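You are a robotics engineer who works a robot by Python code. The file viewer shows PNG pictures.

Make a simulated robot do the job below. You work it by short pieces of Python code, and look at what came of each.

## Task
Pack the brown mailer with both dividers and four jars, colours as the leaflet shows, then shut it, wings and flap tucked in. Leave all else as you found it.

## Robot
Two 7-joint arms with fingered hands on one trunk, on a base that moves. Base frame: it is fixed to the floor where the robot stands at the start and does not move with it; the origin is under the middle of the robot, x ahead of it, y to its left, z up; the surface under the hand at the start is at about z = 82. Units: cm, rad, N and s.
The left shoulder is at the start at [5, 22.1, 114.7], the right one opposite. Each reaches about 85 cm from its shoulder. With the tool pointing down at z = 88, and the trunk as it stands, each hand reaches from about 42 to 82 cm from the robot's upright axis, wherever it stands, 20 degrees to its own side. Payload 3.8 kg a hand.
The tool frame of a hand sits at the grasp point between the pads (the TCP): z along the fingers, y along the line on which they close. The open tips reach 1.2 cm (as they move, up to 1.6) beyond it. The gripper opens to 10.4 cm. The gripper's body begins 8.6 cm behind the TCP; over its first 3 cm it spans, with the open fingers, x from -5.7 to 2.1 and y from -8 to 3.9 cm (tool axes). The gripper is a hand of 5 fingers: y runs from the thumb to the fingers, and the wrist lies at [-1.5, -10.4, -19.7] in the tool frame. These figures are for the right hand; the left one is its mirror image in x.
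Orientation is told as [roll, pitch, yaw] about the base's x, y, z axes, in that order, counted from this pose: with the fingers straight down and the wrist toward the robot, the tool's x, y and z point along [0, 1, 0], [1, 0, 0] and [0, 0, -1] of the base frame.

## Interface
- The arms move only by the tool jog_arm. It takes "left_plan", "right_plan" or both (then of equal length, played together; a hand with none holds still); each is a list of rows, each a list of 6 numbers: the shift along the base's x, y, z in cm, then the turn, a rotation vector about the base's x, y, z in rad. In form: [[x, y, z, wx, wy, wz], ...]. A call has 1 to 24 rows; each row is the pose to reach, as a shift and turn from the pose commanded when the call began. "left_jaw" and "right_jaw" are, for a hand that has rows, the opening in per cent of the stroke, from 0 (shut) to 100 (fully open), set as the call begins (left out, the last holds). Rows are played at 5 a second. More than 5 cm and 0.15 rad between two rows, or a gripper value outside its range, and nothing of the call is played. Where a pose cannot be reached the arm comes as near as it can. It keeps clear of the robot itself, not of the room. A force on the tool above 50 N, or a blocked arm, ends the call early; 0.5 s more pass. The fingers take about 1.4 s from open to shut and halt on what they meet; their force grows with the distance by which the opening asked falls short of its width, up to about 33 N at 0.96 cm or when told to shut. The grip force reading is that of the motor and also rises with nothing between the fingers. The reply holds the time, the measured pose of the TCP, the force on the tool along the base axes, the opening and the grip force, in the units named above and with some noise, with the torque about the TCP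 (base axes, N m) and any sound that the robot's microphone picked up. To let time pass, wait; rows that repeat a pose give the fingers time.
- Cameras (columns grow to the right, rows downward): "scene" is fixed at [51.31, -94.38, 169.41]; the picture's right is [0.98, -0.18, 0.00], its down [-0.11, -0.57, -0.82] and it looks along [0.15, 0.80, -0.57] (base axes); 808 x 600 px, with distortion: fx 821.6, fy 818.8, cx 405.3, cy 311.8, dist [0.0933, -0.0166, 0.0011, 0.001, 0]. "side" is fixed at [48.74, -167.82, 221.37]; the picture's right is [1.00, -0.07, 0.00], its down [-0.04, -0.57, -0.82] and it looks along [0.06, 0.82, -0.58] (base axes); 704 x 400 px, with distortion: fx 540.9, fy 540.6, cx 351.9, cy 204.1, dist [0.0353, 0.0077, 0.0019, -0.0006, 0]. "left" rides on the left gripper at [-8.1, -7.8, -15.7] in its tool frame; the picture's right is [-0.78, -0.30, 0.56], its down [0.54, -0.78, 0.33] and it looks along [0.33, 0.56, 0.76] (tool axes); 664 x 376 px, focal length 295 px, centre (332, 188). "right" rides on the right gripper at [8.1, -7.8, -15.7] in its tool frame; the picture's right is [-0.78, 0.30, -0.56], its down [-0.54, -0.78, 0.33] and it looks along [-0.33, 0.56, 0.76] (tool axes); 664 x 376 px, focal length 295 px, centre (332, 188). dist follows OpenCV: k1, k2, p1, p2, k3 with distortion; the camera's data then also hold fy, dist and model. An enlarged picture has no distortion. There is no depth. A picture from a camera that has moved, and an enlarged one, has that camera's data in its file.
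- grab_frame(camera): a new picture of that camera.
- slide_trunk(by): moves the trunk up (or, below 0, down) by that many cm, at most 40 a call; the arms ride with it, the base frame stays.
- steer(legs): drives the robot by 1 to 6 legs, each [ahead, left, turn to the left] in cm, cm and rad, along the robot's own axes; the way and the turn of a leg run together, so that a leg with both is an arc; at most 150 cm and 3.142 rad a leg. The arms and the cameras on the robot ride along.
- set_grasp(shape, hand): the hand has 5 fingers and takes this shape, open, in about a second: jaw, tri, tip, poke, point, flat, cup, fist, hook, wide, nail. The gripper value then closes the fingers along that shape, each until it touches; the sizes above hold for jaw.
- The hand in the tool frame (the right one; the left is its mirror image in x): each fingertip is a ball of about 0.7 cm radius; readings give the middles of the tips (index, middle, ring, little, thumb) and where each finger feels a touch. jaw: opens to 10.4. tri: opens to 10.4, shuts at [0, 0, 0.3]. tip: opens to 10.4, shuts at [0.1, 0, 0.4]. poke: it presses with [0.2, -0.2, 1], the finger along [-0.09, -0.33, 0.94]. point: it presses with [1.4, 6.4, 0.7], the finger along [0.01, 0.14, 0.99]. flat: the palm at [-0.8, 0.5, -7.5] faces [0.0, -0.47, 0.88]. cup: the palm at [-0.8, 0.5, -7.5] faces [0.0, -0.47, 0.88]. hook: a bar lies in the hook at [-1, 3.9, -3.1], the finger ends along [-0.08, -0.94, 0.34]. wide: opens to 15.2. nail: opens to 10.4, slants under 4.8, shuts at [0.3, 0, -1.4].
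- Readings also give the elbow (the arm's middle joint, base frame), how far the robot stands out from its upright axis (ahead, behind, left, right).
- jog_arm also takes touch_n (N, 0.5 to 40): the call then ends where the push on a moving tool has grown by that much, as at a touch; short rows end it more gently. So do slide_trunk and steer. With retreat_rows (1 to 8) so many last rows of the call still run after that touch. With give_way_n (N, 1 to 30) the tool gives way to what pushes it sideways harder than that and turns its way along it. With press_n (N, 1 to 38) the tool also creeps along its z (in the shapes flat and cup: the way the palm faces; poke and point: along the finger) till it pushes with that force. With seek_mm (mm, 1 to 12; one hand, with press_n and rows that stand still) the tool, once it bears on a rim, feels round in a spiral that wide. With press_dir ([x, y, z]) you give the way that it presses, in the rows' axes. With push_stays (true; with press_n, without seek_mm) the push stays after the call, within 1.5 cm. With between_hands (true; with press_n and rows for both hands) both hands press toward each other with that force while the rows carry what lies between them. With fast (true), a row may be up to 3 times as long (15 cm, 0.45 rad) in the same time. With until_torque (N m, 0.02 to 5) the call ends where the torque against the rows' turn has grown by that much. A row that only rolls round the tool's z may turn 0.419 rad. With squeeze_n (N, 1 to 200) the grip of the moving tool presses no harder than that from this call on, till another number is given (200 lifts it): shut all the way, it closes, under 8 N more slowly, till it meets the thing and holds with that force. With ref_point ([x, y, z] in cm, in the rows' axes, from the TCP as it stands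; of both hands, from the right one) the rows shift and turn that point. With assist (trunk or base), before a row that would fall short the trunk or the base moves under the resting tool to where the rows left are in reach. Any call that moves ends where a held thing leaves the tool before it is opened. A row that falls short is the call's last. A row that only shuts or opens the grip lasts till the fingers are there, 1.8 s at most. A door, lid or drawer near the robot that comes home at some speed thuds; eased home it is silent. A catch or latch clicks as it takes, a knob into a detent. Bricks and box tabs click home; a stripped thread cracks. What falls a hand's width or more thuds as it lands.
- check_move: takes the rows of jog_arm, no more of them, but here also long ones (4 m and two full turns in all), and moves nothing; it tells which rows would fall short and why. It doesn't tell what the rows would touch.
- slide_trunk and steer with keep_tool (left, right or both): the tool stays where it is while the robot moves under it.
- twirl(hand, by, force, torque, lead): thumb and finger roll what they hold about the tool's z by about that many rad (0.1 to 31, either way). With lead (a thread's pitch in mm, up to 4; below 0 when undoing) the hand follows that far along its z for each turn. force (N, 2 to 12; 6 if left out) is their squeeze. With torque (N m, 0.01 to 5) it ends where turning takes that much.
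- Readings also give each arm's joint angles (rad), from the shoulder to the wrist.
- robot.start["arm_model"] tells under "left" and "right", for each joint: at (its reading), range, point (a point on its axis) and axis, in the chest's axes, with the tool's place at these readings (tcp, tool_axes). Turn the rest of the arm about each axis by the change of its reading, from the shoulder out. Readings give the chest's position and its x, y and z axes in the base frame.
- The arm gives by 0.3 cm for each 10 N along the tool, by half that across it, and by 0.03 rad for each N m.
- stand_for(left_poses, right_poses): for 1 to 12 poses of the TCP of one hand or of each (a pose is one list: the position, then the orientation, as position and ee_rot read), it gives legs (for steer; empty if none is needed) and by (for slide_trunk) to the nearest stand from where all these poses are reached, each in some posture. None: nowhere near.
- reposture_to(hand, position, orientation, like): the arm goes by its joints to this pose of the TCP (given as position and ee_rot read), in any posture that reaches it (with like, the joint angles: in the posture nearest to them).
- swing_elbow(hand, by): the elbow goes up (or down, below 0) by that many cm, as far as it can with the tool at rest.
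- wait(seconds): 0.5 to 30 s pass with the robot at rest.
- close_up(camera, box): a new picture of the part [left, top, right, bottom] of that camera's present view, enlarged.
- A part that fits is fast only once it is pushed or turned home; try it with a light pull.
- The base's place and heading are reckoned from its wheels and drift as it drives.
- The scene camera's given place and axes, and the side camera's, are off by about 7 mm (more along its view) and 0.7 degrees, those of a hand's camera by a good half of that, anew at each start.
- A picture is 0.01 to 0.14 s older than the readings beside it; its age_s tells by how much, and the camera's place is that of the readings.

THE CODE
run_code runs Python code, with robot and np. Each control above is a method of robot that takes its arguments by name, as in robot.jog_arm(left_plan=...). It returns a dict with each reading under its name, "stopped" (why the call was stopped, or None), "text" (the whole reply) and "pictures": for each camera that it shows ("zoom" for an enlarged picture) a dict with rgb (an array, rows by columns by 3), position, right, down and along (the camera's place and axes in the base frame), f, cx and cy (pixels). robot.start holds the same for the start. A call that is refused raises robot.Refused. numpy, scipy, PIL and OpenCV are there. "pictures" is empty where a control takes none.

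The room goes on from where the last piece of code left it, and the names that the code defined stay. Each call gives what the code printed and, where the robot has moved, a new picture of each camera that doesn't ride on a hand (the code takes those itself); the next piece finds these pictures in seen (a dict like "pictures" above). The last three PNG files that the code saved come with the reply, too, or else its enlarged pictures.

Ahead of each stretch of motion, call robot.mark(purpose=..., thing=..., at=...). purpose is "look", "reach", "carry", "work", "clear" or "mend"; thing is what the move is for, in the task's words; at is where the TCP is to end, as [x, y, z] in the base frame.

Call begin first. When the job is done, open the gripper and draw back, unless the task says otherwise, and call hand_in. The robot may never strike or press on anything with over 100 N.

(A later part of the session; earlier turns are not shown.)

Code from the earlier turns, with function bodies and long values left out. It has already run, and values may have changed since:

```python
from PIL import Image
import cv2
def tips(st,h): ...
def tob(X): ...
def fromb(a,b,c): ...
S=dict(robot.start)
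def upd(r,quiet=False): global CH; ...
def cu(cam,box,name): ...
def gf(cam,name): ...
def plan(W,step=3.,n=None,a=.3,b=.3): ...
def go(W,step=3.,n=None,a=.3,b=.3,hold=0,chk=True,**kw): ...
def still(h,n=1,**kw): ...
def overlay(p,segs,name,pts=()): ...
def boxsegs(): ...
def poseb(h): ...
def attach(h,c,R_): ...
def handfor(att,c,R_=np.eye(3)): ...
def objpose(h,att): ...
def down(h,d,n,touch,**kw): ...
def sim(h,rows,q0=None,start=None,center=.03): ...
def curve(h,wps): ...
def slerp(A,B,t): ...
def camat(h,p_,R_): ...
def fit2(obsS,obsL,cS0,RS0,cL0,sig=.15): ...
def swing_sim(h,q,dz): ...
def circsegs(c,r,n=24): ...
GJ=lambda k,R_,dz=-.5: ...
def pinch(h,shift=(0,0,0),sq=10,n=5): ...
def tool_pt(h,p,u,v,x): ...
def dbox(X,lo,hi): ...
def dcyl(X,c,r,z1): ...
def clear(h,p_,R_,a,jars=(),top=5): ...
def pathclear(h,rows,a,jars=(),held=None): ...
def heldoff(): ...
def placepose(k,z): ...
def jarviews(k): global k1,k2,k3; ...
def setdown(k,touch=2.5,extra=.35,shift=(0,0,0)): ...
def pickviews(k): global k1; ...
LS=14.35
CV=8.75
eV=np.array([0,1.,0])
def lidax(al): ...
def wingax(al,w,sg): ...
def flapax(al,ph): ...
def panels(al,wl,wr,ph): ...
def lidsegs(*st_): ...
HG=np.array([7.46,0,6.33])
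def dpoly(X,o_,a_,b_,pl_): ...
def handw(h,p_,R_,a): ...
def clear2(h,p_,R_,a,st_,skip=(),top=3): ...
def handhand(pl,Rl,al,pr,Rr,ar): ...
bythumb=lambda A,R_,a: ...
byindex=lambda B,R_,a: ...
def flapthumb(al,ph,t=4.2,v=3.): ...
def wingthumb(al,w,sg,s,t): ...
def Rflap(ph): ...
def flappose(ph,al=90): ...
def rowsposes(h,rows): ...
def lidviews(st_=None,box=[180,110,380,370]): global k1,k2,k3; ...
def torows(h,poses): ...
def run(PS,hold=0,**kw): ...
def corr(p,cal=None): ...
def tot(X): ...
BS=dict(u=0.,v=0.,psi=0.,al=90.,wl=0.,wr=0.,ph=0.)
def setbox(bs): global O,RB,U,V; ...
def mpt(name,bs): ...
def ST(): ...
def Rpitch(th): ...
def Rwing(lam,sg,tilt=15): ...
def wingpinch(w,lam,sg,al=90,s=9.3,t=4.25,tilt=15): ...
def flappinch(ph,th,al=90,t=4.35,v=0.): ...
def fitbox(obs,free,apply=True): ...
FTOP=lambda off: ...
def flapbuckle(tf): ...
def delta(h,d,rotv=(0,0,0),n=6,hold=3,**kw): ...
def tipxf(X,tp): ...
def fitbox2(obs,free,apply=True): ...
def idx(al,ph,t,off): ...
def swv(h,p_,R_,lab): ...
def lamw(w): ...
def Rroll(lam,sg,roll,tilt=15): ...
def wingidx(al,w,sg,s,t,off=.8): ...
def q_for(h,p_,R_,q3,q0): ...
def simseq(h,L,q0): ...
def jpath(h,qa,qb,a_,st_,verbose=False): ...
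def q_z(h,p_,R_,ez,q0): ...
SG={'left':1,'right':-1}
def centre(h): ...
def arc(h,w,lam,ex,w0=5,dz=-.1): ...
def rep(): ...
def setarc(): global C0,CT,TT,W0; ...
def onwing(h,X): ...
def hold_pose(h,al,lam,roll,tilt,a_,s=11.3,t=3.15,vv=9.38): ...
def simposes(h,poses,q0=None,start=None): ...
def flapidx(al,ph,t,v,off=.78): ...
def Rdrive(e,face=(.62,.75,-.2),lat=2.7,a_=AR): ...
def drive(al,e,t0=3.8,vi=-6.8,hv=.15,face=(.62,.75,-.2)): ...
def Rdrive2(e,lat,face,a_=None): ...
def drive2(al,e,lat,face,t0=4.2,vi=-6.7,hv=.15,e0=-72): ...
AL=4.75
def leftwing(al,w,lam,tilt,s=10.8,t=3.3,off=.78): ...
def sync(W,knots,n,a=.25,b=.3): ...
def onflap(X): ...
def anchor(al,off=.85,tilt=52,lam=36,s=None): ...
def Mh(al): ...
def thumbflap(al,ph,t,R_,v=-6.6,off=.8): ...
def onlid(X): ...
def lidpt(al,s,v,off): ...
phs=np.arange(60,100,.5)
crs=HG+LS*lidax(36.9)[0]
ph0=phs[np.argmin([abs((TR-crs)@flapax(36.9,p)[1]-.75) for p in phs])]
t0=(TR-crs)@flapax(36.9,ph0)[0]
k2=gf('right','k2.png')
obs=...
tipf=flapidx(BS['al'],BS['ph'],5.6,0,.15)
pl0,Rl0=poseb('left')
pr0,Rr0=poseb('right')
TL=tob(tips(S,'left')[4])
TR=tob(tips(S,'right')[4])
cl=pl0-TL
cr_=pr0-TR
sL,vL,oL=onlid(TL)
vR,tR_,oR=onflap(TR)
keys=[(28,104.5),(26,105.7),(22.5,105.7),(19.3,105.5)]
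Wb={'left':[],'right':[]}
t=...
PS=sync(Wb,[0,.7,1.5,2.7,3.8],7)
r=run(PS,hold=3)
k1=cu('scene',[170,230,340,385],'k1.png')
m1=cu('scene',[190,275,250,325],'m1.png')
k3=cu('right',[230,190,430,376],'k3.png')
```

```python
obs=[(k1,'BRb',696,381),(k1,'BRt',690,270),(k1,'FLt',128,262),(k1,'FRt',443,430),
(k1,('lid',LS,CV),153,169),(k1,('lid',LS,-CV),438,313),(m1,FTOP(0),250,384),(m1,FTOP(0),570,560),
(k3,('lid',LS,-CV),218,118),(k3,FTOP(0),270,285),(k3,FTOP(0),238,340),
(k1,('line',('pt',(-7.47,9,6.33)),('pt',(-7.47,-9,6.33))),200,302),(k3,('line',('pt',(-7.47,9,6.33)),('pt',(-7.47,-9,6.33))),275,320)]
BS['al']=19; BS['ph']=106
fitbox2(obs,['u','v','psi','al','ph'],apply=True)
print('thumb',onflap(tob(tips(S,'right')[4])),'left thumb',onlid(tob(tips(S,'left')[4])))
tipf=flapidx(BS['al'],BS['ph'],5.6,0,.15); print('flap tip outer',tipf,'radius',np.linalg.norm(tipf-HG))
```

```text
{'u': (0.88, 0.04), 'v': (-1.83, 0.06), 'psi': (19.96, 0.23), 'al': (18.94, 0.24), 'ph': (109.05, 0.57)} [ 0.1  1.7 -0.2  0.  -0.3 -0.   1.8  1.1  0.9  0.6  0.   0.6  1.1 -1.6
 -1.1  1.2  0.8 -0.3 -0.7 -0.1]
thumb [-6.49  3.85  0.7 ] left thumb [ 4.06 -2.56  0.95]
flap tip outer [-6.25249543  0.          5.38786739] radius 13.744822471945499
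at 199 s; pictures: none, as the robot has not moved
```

```python
pl0,Rl0=poseb('left'); pr0,Rr0=poseb('right')
TL=tob(tips(S,'left')[4]); cl=pl0-TL; sL,vL,oL=onlid(TL)
alr=[18.6,17.8,16.8,15,12,8.5,5,2,0,-1,-1.5,-1.5]; ex=[0,.03,.06,.1,.12,.13,.14,.16,.2,.28,.35,.4]
PLs=[(lidpt(a_,sL+.7*np.radians(18.94-a_),vL,oL-e_)+cl,Rl0) for a_,e_ in zip(alr,ex)]
WRr=[(pr0+[-1.3,-.2,.15],Rr0),(pr0+[-3.5,-2.2,2.],Rr0),(pr0+[-5.5,-8,8.5],Rr0)]
PRs=sync({'right':WRr},[0,2.2,5,12],12,a=.2,b=.35)['right']
print(np.array([p[0] for p in PRs]).round(1).tolist()); print([clear2('right',*p,3.4,(15,88,88,100),top=1)[0] for p in PRs[:5]])
print(clear2('left',*PLs[-1],AL,(0,88,88,89),skip=[('lid','ttip'),('lid','tdist')],top=3), (PLs[-1][0]-pl0).round(2))
robot.mark(purpose='work',thing='lid',at=fromb(*PLs[-1][0]).tolist())
r=run({'left':PLs,'right':PRs},hold=3); rep(); print(r['text'][-400:])
k1=cu('scene',[170,250,340,385],'k1.png'); k2=gf('right','k2.png'); k3=cu('side',[275,180,355,240],'k3.png')
```

```text
[[-5.2, -9.2, 6.0], [-5.7, -9.3, 6.0], [-6.6, -9.5, 6.2], [-7.8, -10.5, 7.1], [-8.6, -11.6, 8.2], [-9.2, -12.7, 9.3], [-9.8, -13.8, 10.5], [-10.2, -14.9, 11.8], [-10.4, -15.9, 12.9], [-10.5, -16.6, 13.8], [-10.5, -17.1, 14.3], [-10.5, -17.2, 14.5]]
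[(-0.64, 'flap', 'ttip'), (-0.15, 'flap', 'ttip'), (0.61, 'front', 'ttip'), (2.03, 'flap', 'ttip'), (3.07, 'flap', 'ttip')]
[(0.01, 'lid', 'lit'), (0.95, 'jars', 'ttip'), (1.67, 'wingL', 'lit')] [-0.79  0.   -1.78]
t 202.5 stopped: None {'left_mean force': [-1.95, 2.76, 10.35], 'left_touch': [None, None, None, None, [0.5, -5.06, 1.09]], 'right_mean force': [0.14, 0.02, -0.28], "left joints allow a turn about the tool's z of": [6.283, -2.094], "right joints allow a turn about the tool's z of": [1.745, -5.934]}
  left [6.79 0.46 7.22] y [ 0.816  0.578 -0.012] z [ 0.349 -0.51  -0.786] F [ 0.1  4.  11.1] gap 8.23 grip 0.0 q [ 0.48  0.5  -0.67  1.83 -0.04 -1.26  1.87] elb [-28.  32.  16.]
  right [-10.48 -17.18  14.57] y [ 0.562 -0.739 -0.372] z [ 0.693  0.666 -0.276] F [-0.4  0.5 -0.2] gap 5.39 grip 0.0 q [ 0.05  0.8  -0.53  2.33  0.04 -0.83  2.42] elb [-58. -39.  19.]
left idx [10.76  2.99  6.83] thumb [ 3.14 -2.39  6.97] F [ 0.37  3.36 10.35] T [-0.34  0.42 -0.12] elb [-37.  18.  16.]
right idx [ -8.33 -19.43  13.22] thumb [-12.25 -14.43  15.72] F [ 0.12 -0.08 -0.28] T [ 0.04 -0.03  0.01] elb [-40. -59.  19.]
, -43.85, 101.01]
left joints allow a turn about the tool's z of: [6.283, -2.094]
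right joints allow a turn about the tool's z of: [1.745, -5.934]
trunk travel left (down, up): [-29.5, 16.1]
robot x, y, heading: [7.27, -8.58, 0.457]
stands out: [62.0, 36.5, 42.2, 49.5]
chest position: [6.43, -9.19, 122.41]
chest axes: [[0.8932, 0.4445, -0.0686], [-0.4455, 0.8953, -0.0004], [0.0612, 0.031, 0.9976]]
at 202 s; pictures: scene, side, k1.png, k2.png, k3.png
```

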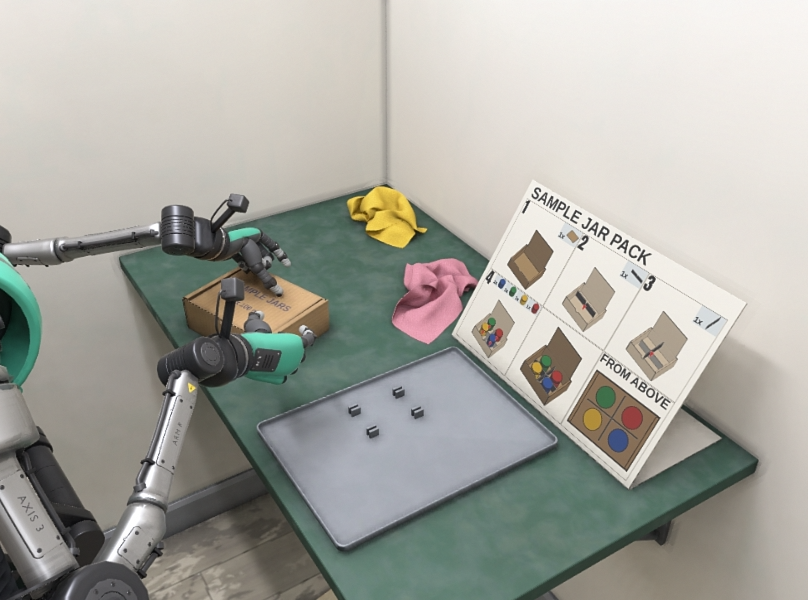

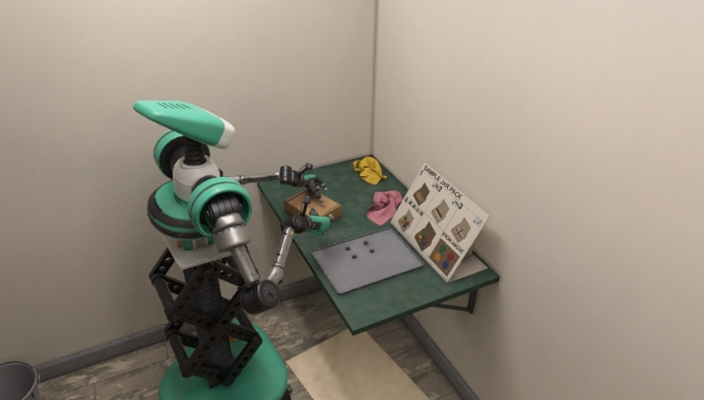

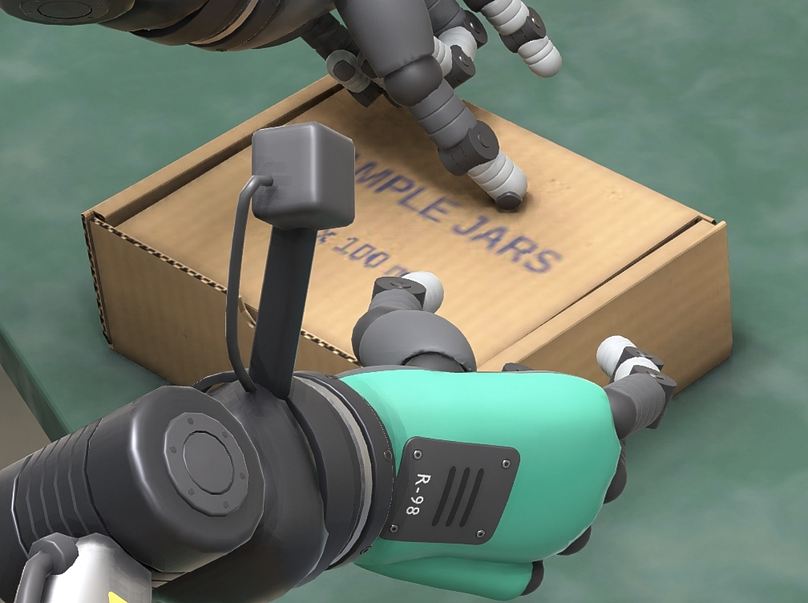

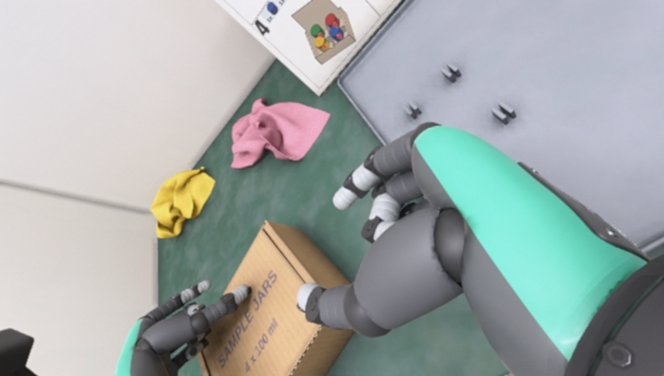

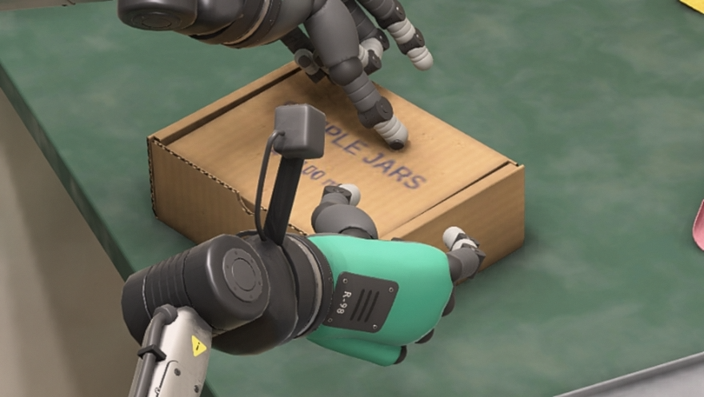

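```python
pl0,Rl0=poseb('left')
robot.mark(purpose='clear',thing='lid',at=fromb(*(pl0+[-4,9,12])).tolist())
r=delta('left',[0,.1,1.4],n=3,hold=3); rep(); print(r.get('left_touch'))
k1=cu('scene',[170,250,340,385],'k1.png'); k2=cu('right',[180,210,380,376],'k2.png')
```

```text
t 203.8 stopped: None {'left_mean force': [0.12, 0.22, 0.07], 'right_mean force': [0.03, -0.04, -0.33], "left joints allow a turn about the tool's z of": [6.283, -1.92]}
  left [6.67 0.38 7.91] y [0.816 0.579 0.   ] z [ 0.353 -0.498 -0.792] F [0.6 0.1 0.2] gap 8.37 grip 0.0 q [ 0.5   0.51 -0.69  1.84 -0.04 -1.29  1.87] elb [-28.  32.  17.]
left idx [10.64  2.91  7.58] thumb [ 2.83 -2.58  7.57] F [0.24 0.09 0.07] T [-0.    0.03  0.  ] elb [-36.  18.  17.]
right idx [ -8.17 -19.59  13.24] thumb [-12.09 -14.58  15.74] F [-0.   -0.05 -0.33] T [-0.02  0.03 -0.01] elb [-41. -59.  18.]
None
at 204 s; pictures: scene, side, k1.png, k2.png
```

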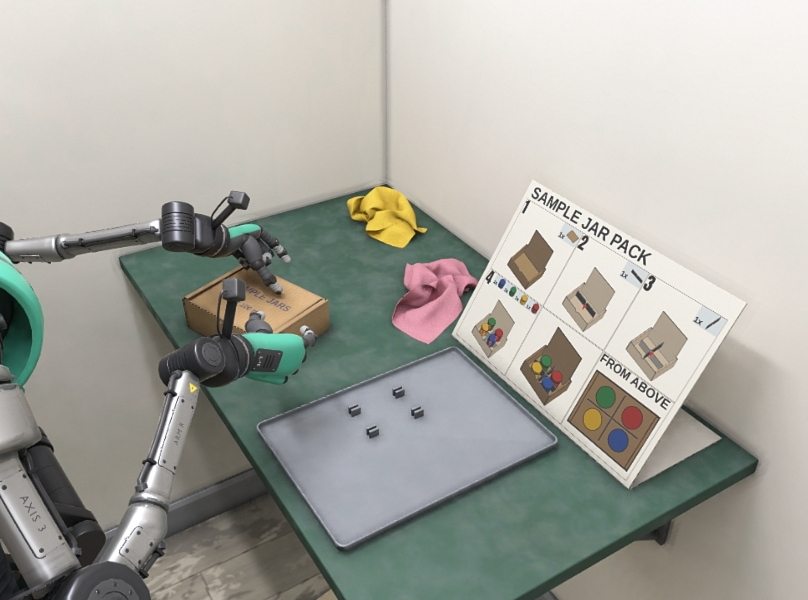

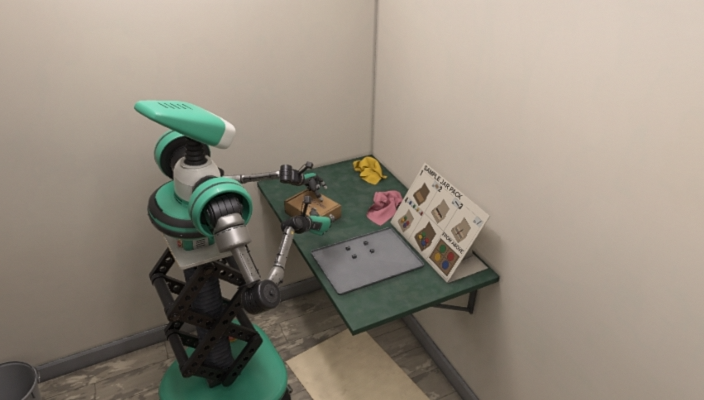

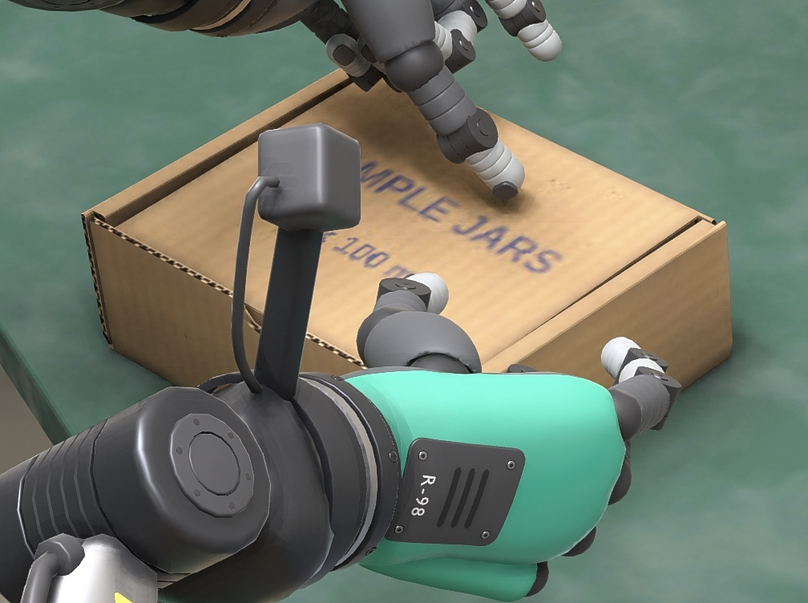

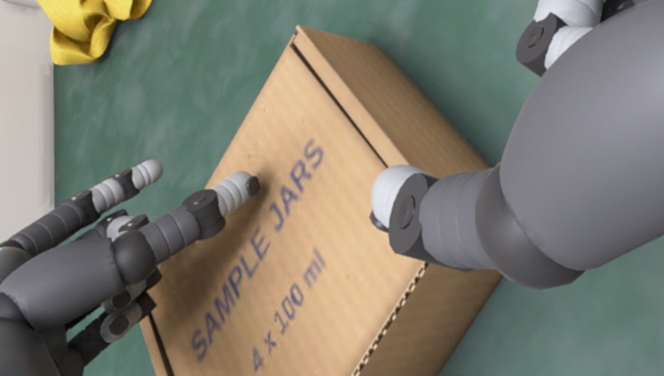

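```python
pl0,Rl0=poseb('left'); pr0,Rr0=poseb('right')
Wb={'left':[(pl0+[0,.3,4],Rl0),(pl0+[-1.5,3,15],Rl0)],'right':[(pr0+[1.5,-9,7],Rr0)]}
rows=plan(Wb,3.)
for h in SG: o=sim(h,rows[h])[-1]; print(h,o[0].round(2),tot(fromb(*o[1])),tot(fromb(*o[2])),tot(fromb(*Wb[h][-1][0])))
assert tot(fromb(*sim('left',rows['left'])[-1][1]))[1]<26
robot.mark(purpose='clear',thing='brown mailer',at=fromb(*Wb['left'][-1][0]).tolist())
r=go(Wb,3.,left_jaw=100,right_jaw=100)
k1=cu('scene',[165,245,345,385],'k1.png'); k2=gf('right','k2.png'); k3=cu('side',[275,180,355,240],'k3.png')
```

```text
left [ 0.63  0.52 -0.49  2.1   0.15 -1.65  1.67] [-33.36  19.3   19.16] [-12.23   2.05  37.61] [ 4.59  3.11 22.91]
right [ 0.04  0.91 -0.15  2.31  0.55 -0.83  2.14] [-40.17 -61.81  21.43] [-15.62 -41.44  29.59] [  1.58 -29.59  21.59]
t 206.5 stopped: None {"left joints allow a turn about the tool's z of": [1.396, -0.524], "right joints allow a turn about the tool's z of": [2.443, -6.283]}
  left [ 5.26  3.45 22.99] y [0.816 0.579 0.   ] z [ 0.353 -0.498 -0.792] F [-0.3 -0.1 -0.2] gap 9.72 grip 0.0 q [ 0.66  0.56 -0.52  2.1   0.19 -1.65  1.72] elb [-25.  32.  20.]
  right [ -8.97 -26.28  21.58] y [ 0.559 -0.74  -0.374] z [ 0.694  0.664 -0.278] F [0.2 0.6 0.8] gap 9.73 grip 0.1 q [ 0.12  1.13 -0.29  2.32  0.48 -0.73  2.4 ] elb [-59. -46.  27.]
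at 208 s; pictures: scene, side, k1.png, k2.png, k3.png
```

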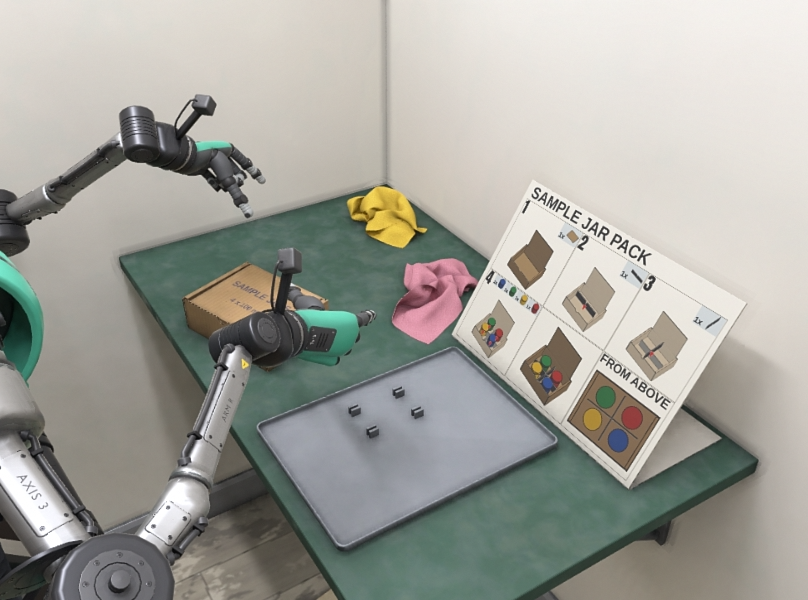

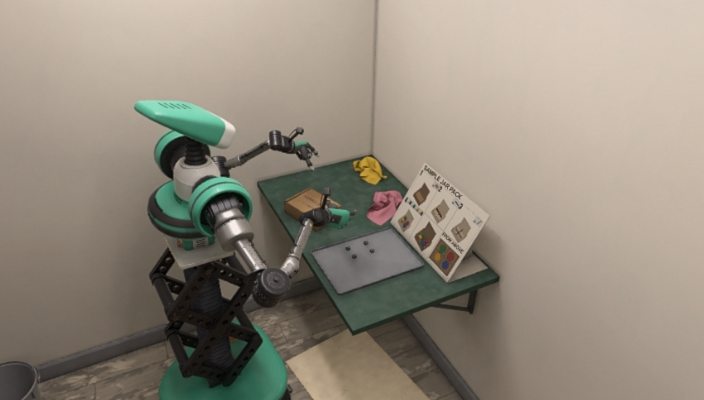

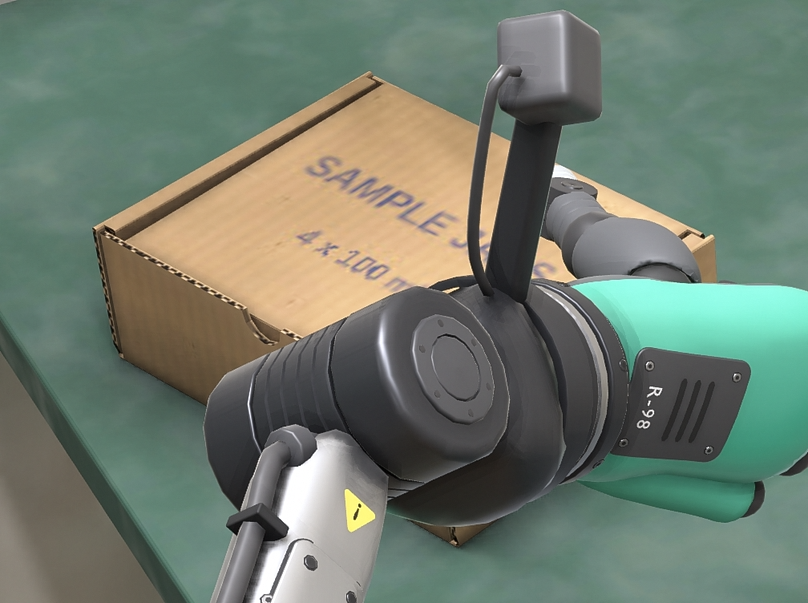

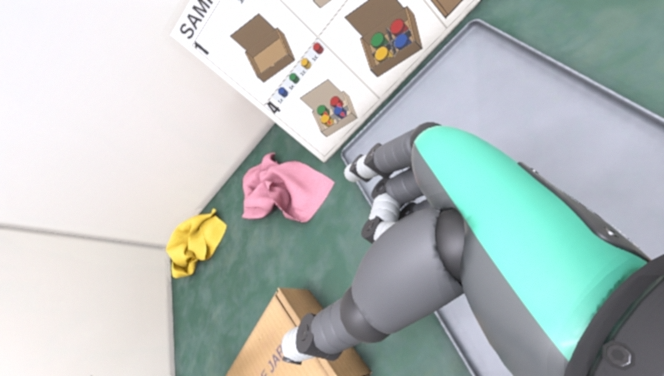

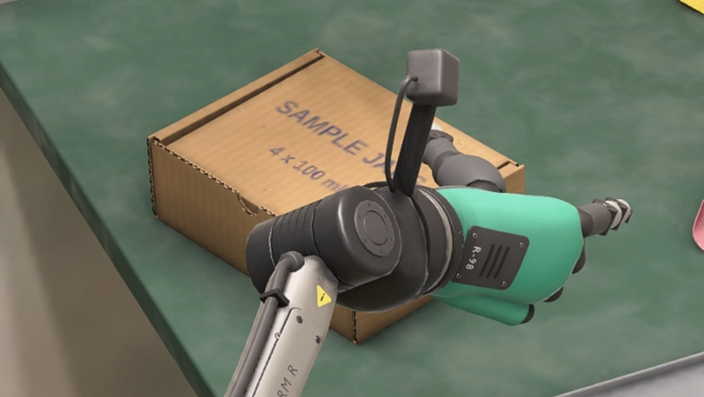

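```python
r=robot.wait(seconds=4); upd(r,True)
k4=cu('scene',[165,245,345,385],'k4.png')
a_=np.asarray(k1['rgb']).astype(float); b_=np.asarray(k4['rgb']).astype(float)
g=lambda x:cv2.cvtColor(x.astype(np.uint8),cv2.COLOR_RGB2GRAY)[140:300,130:440].astype(np.float32)
print('lid shift px (4.3x)',cv2.phaseCorrelate(g(a_),g(b_)))
obs=[(k1,'FRb',456,547),(k1,'FLt',93,227),(k1,'FLb',121,360),(k1,'BLt',367,72),(k1,'BRt',713,237)]
fitbox2(obs,['u','v','psi'],apply=False)
now=gf('scene','now.png'); s0=np.asarray(robot.start['pictures']['scene']['rgb']).astype(np.uint8)
Image.fromarray(np.vstack([s0[160:570,100:780],np.asarray(now['rgb']).astype(np.uint8)[160:570,100:780]])).save('cmp.png')
```

```text
lid shift px (4.3x) ((-0.007019629241426628, 0.08192926125850875), 0.9982237300276756)
{'u': (0.62, 0.05), 'v': (-1.88, 0.07), 'psi': (19.62, 0.26)} [ 1.2  0.4 -0.5  0.  -2.8 -3.2  0.3 -0.   0.6  0.6]
at 214 s; pictures: scene, side, k4.png, now.png, cmp.png
```

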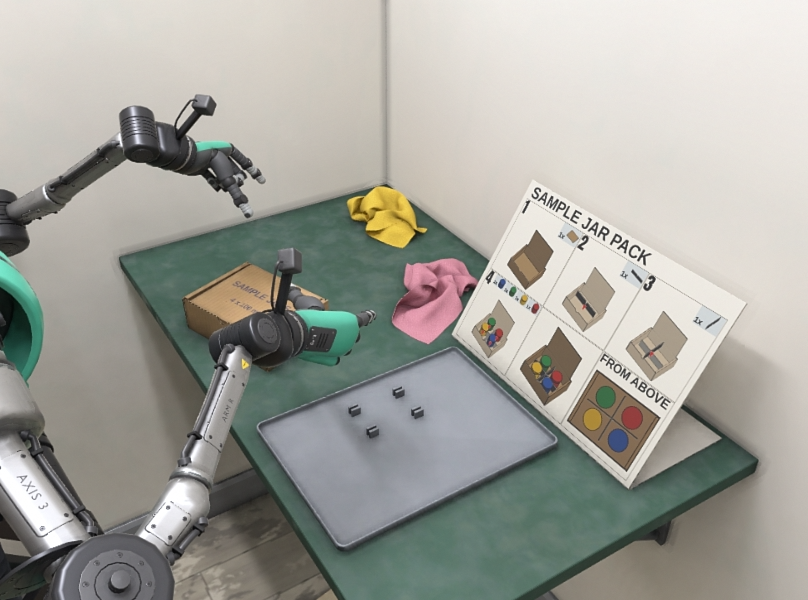

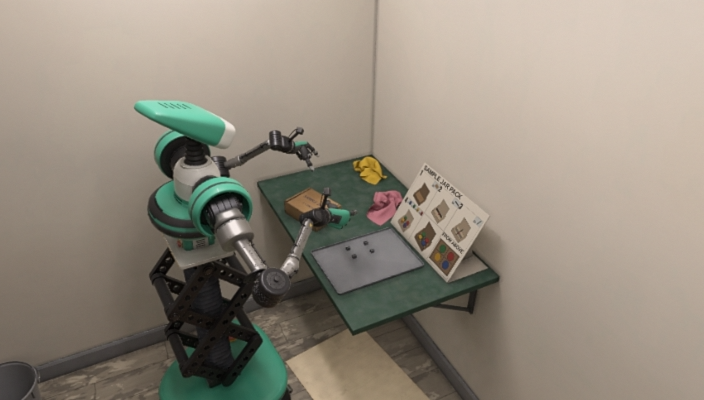

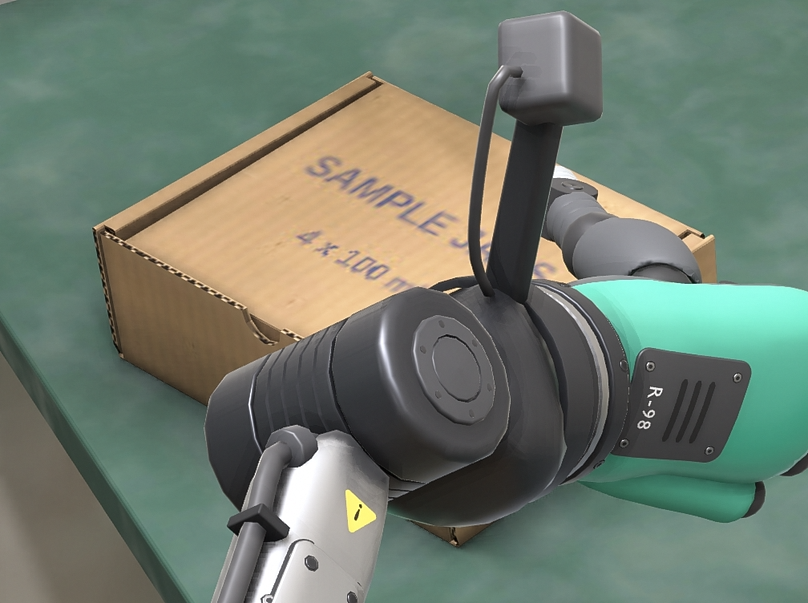

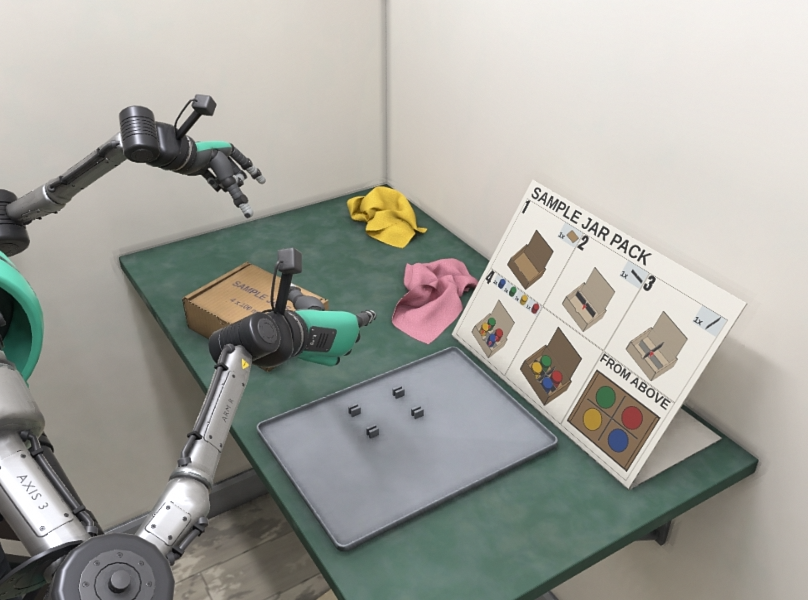

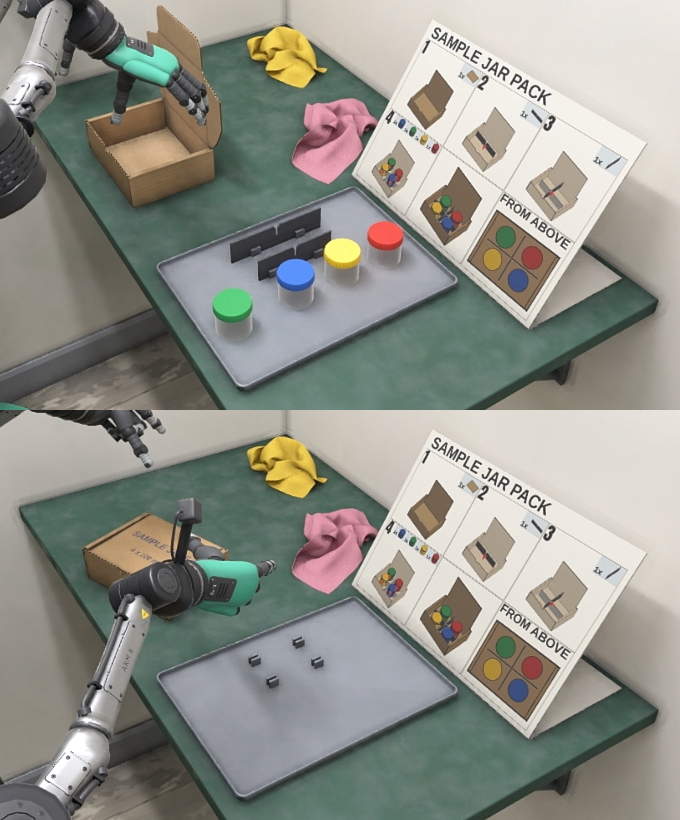

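Request:
hand_in()

```text
Handed in.
```

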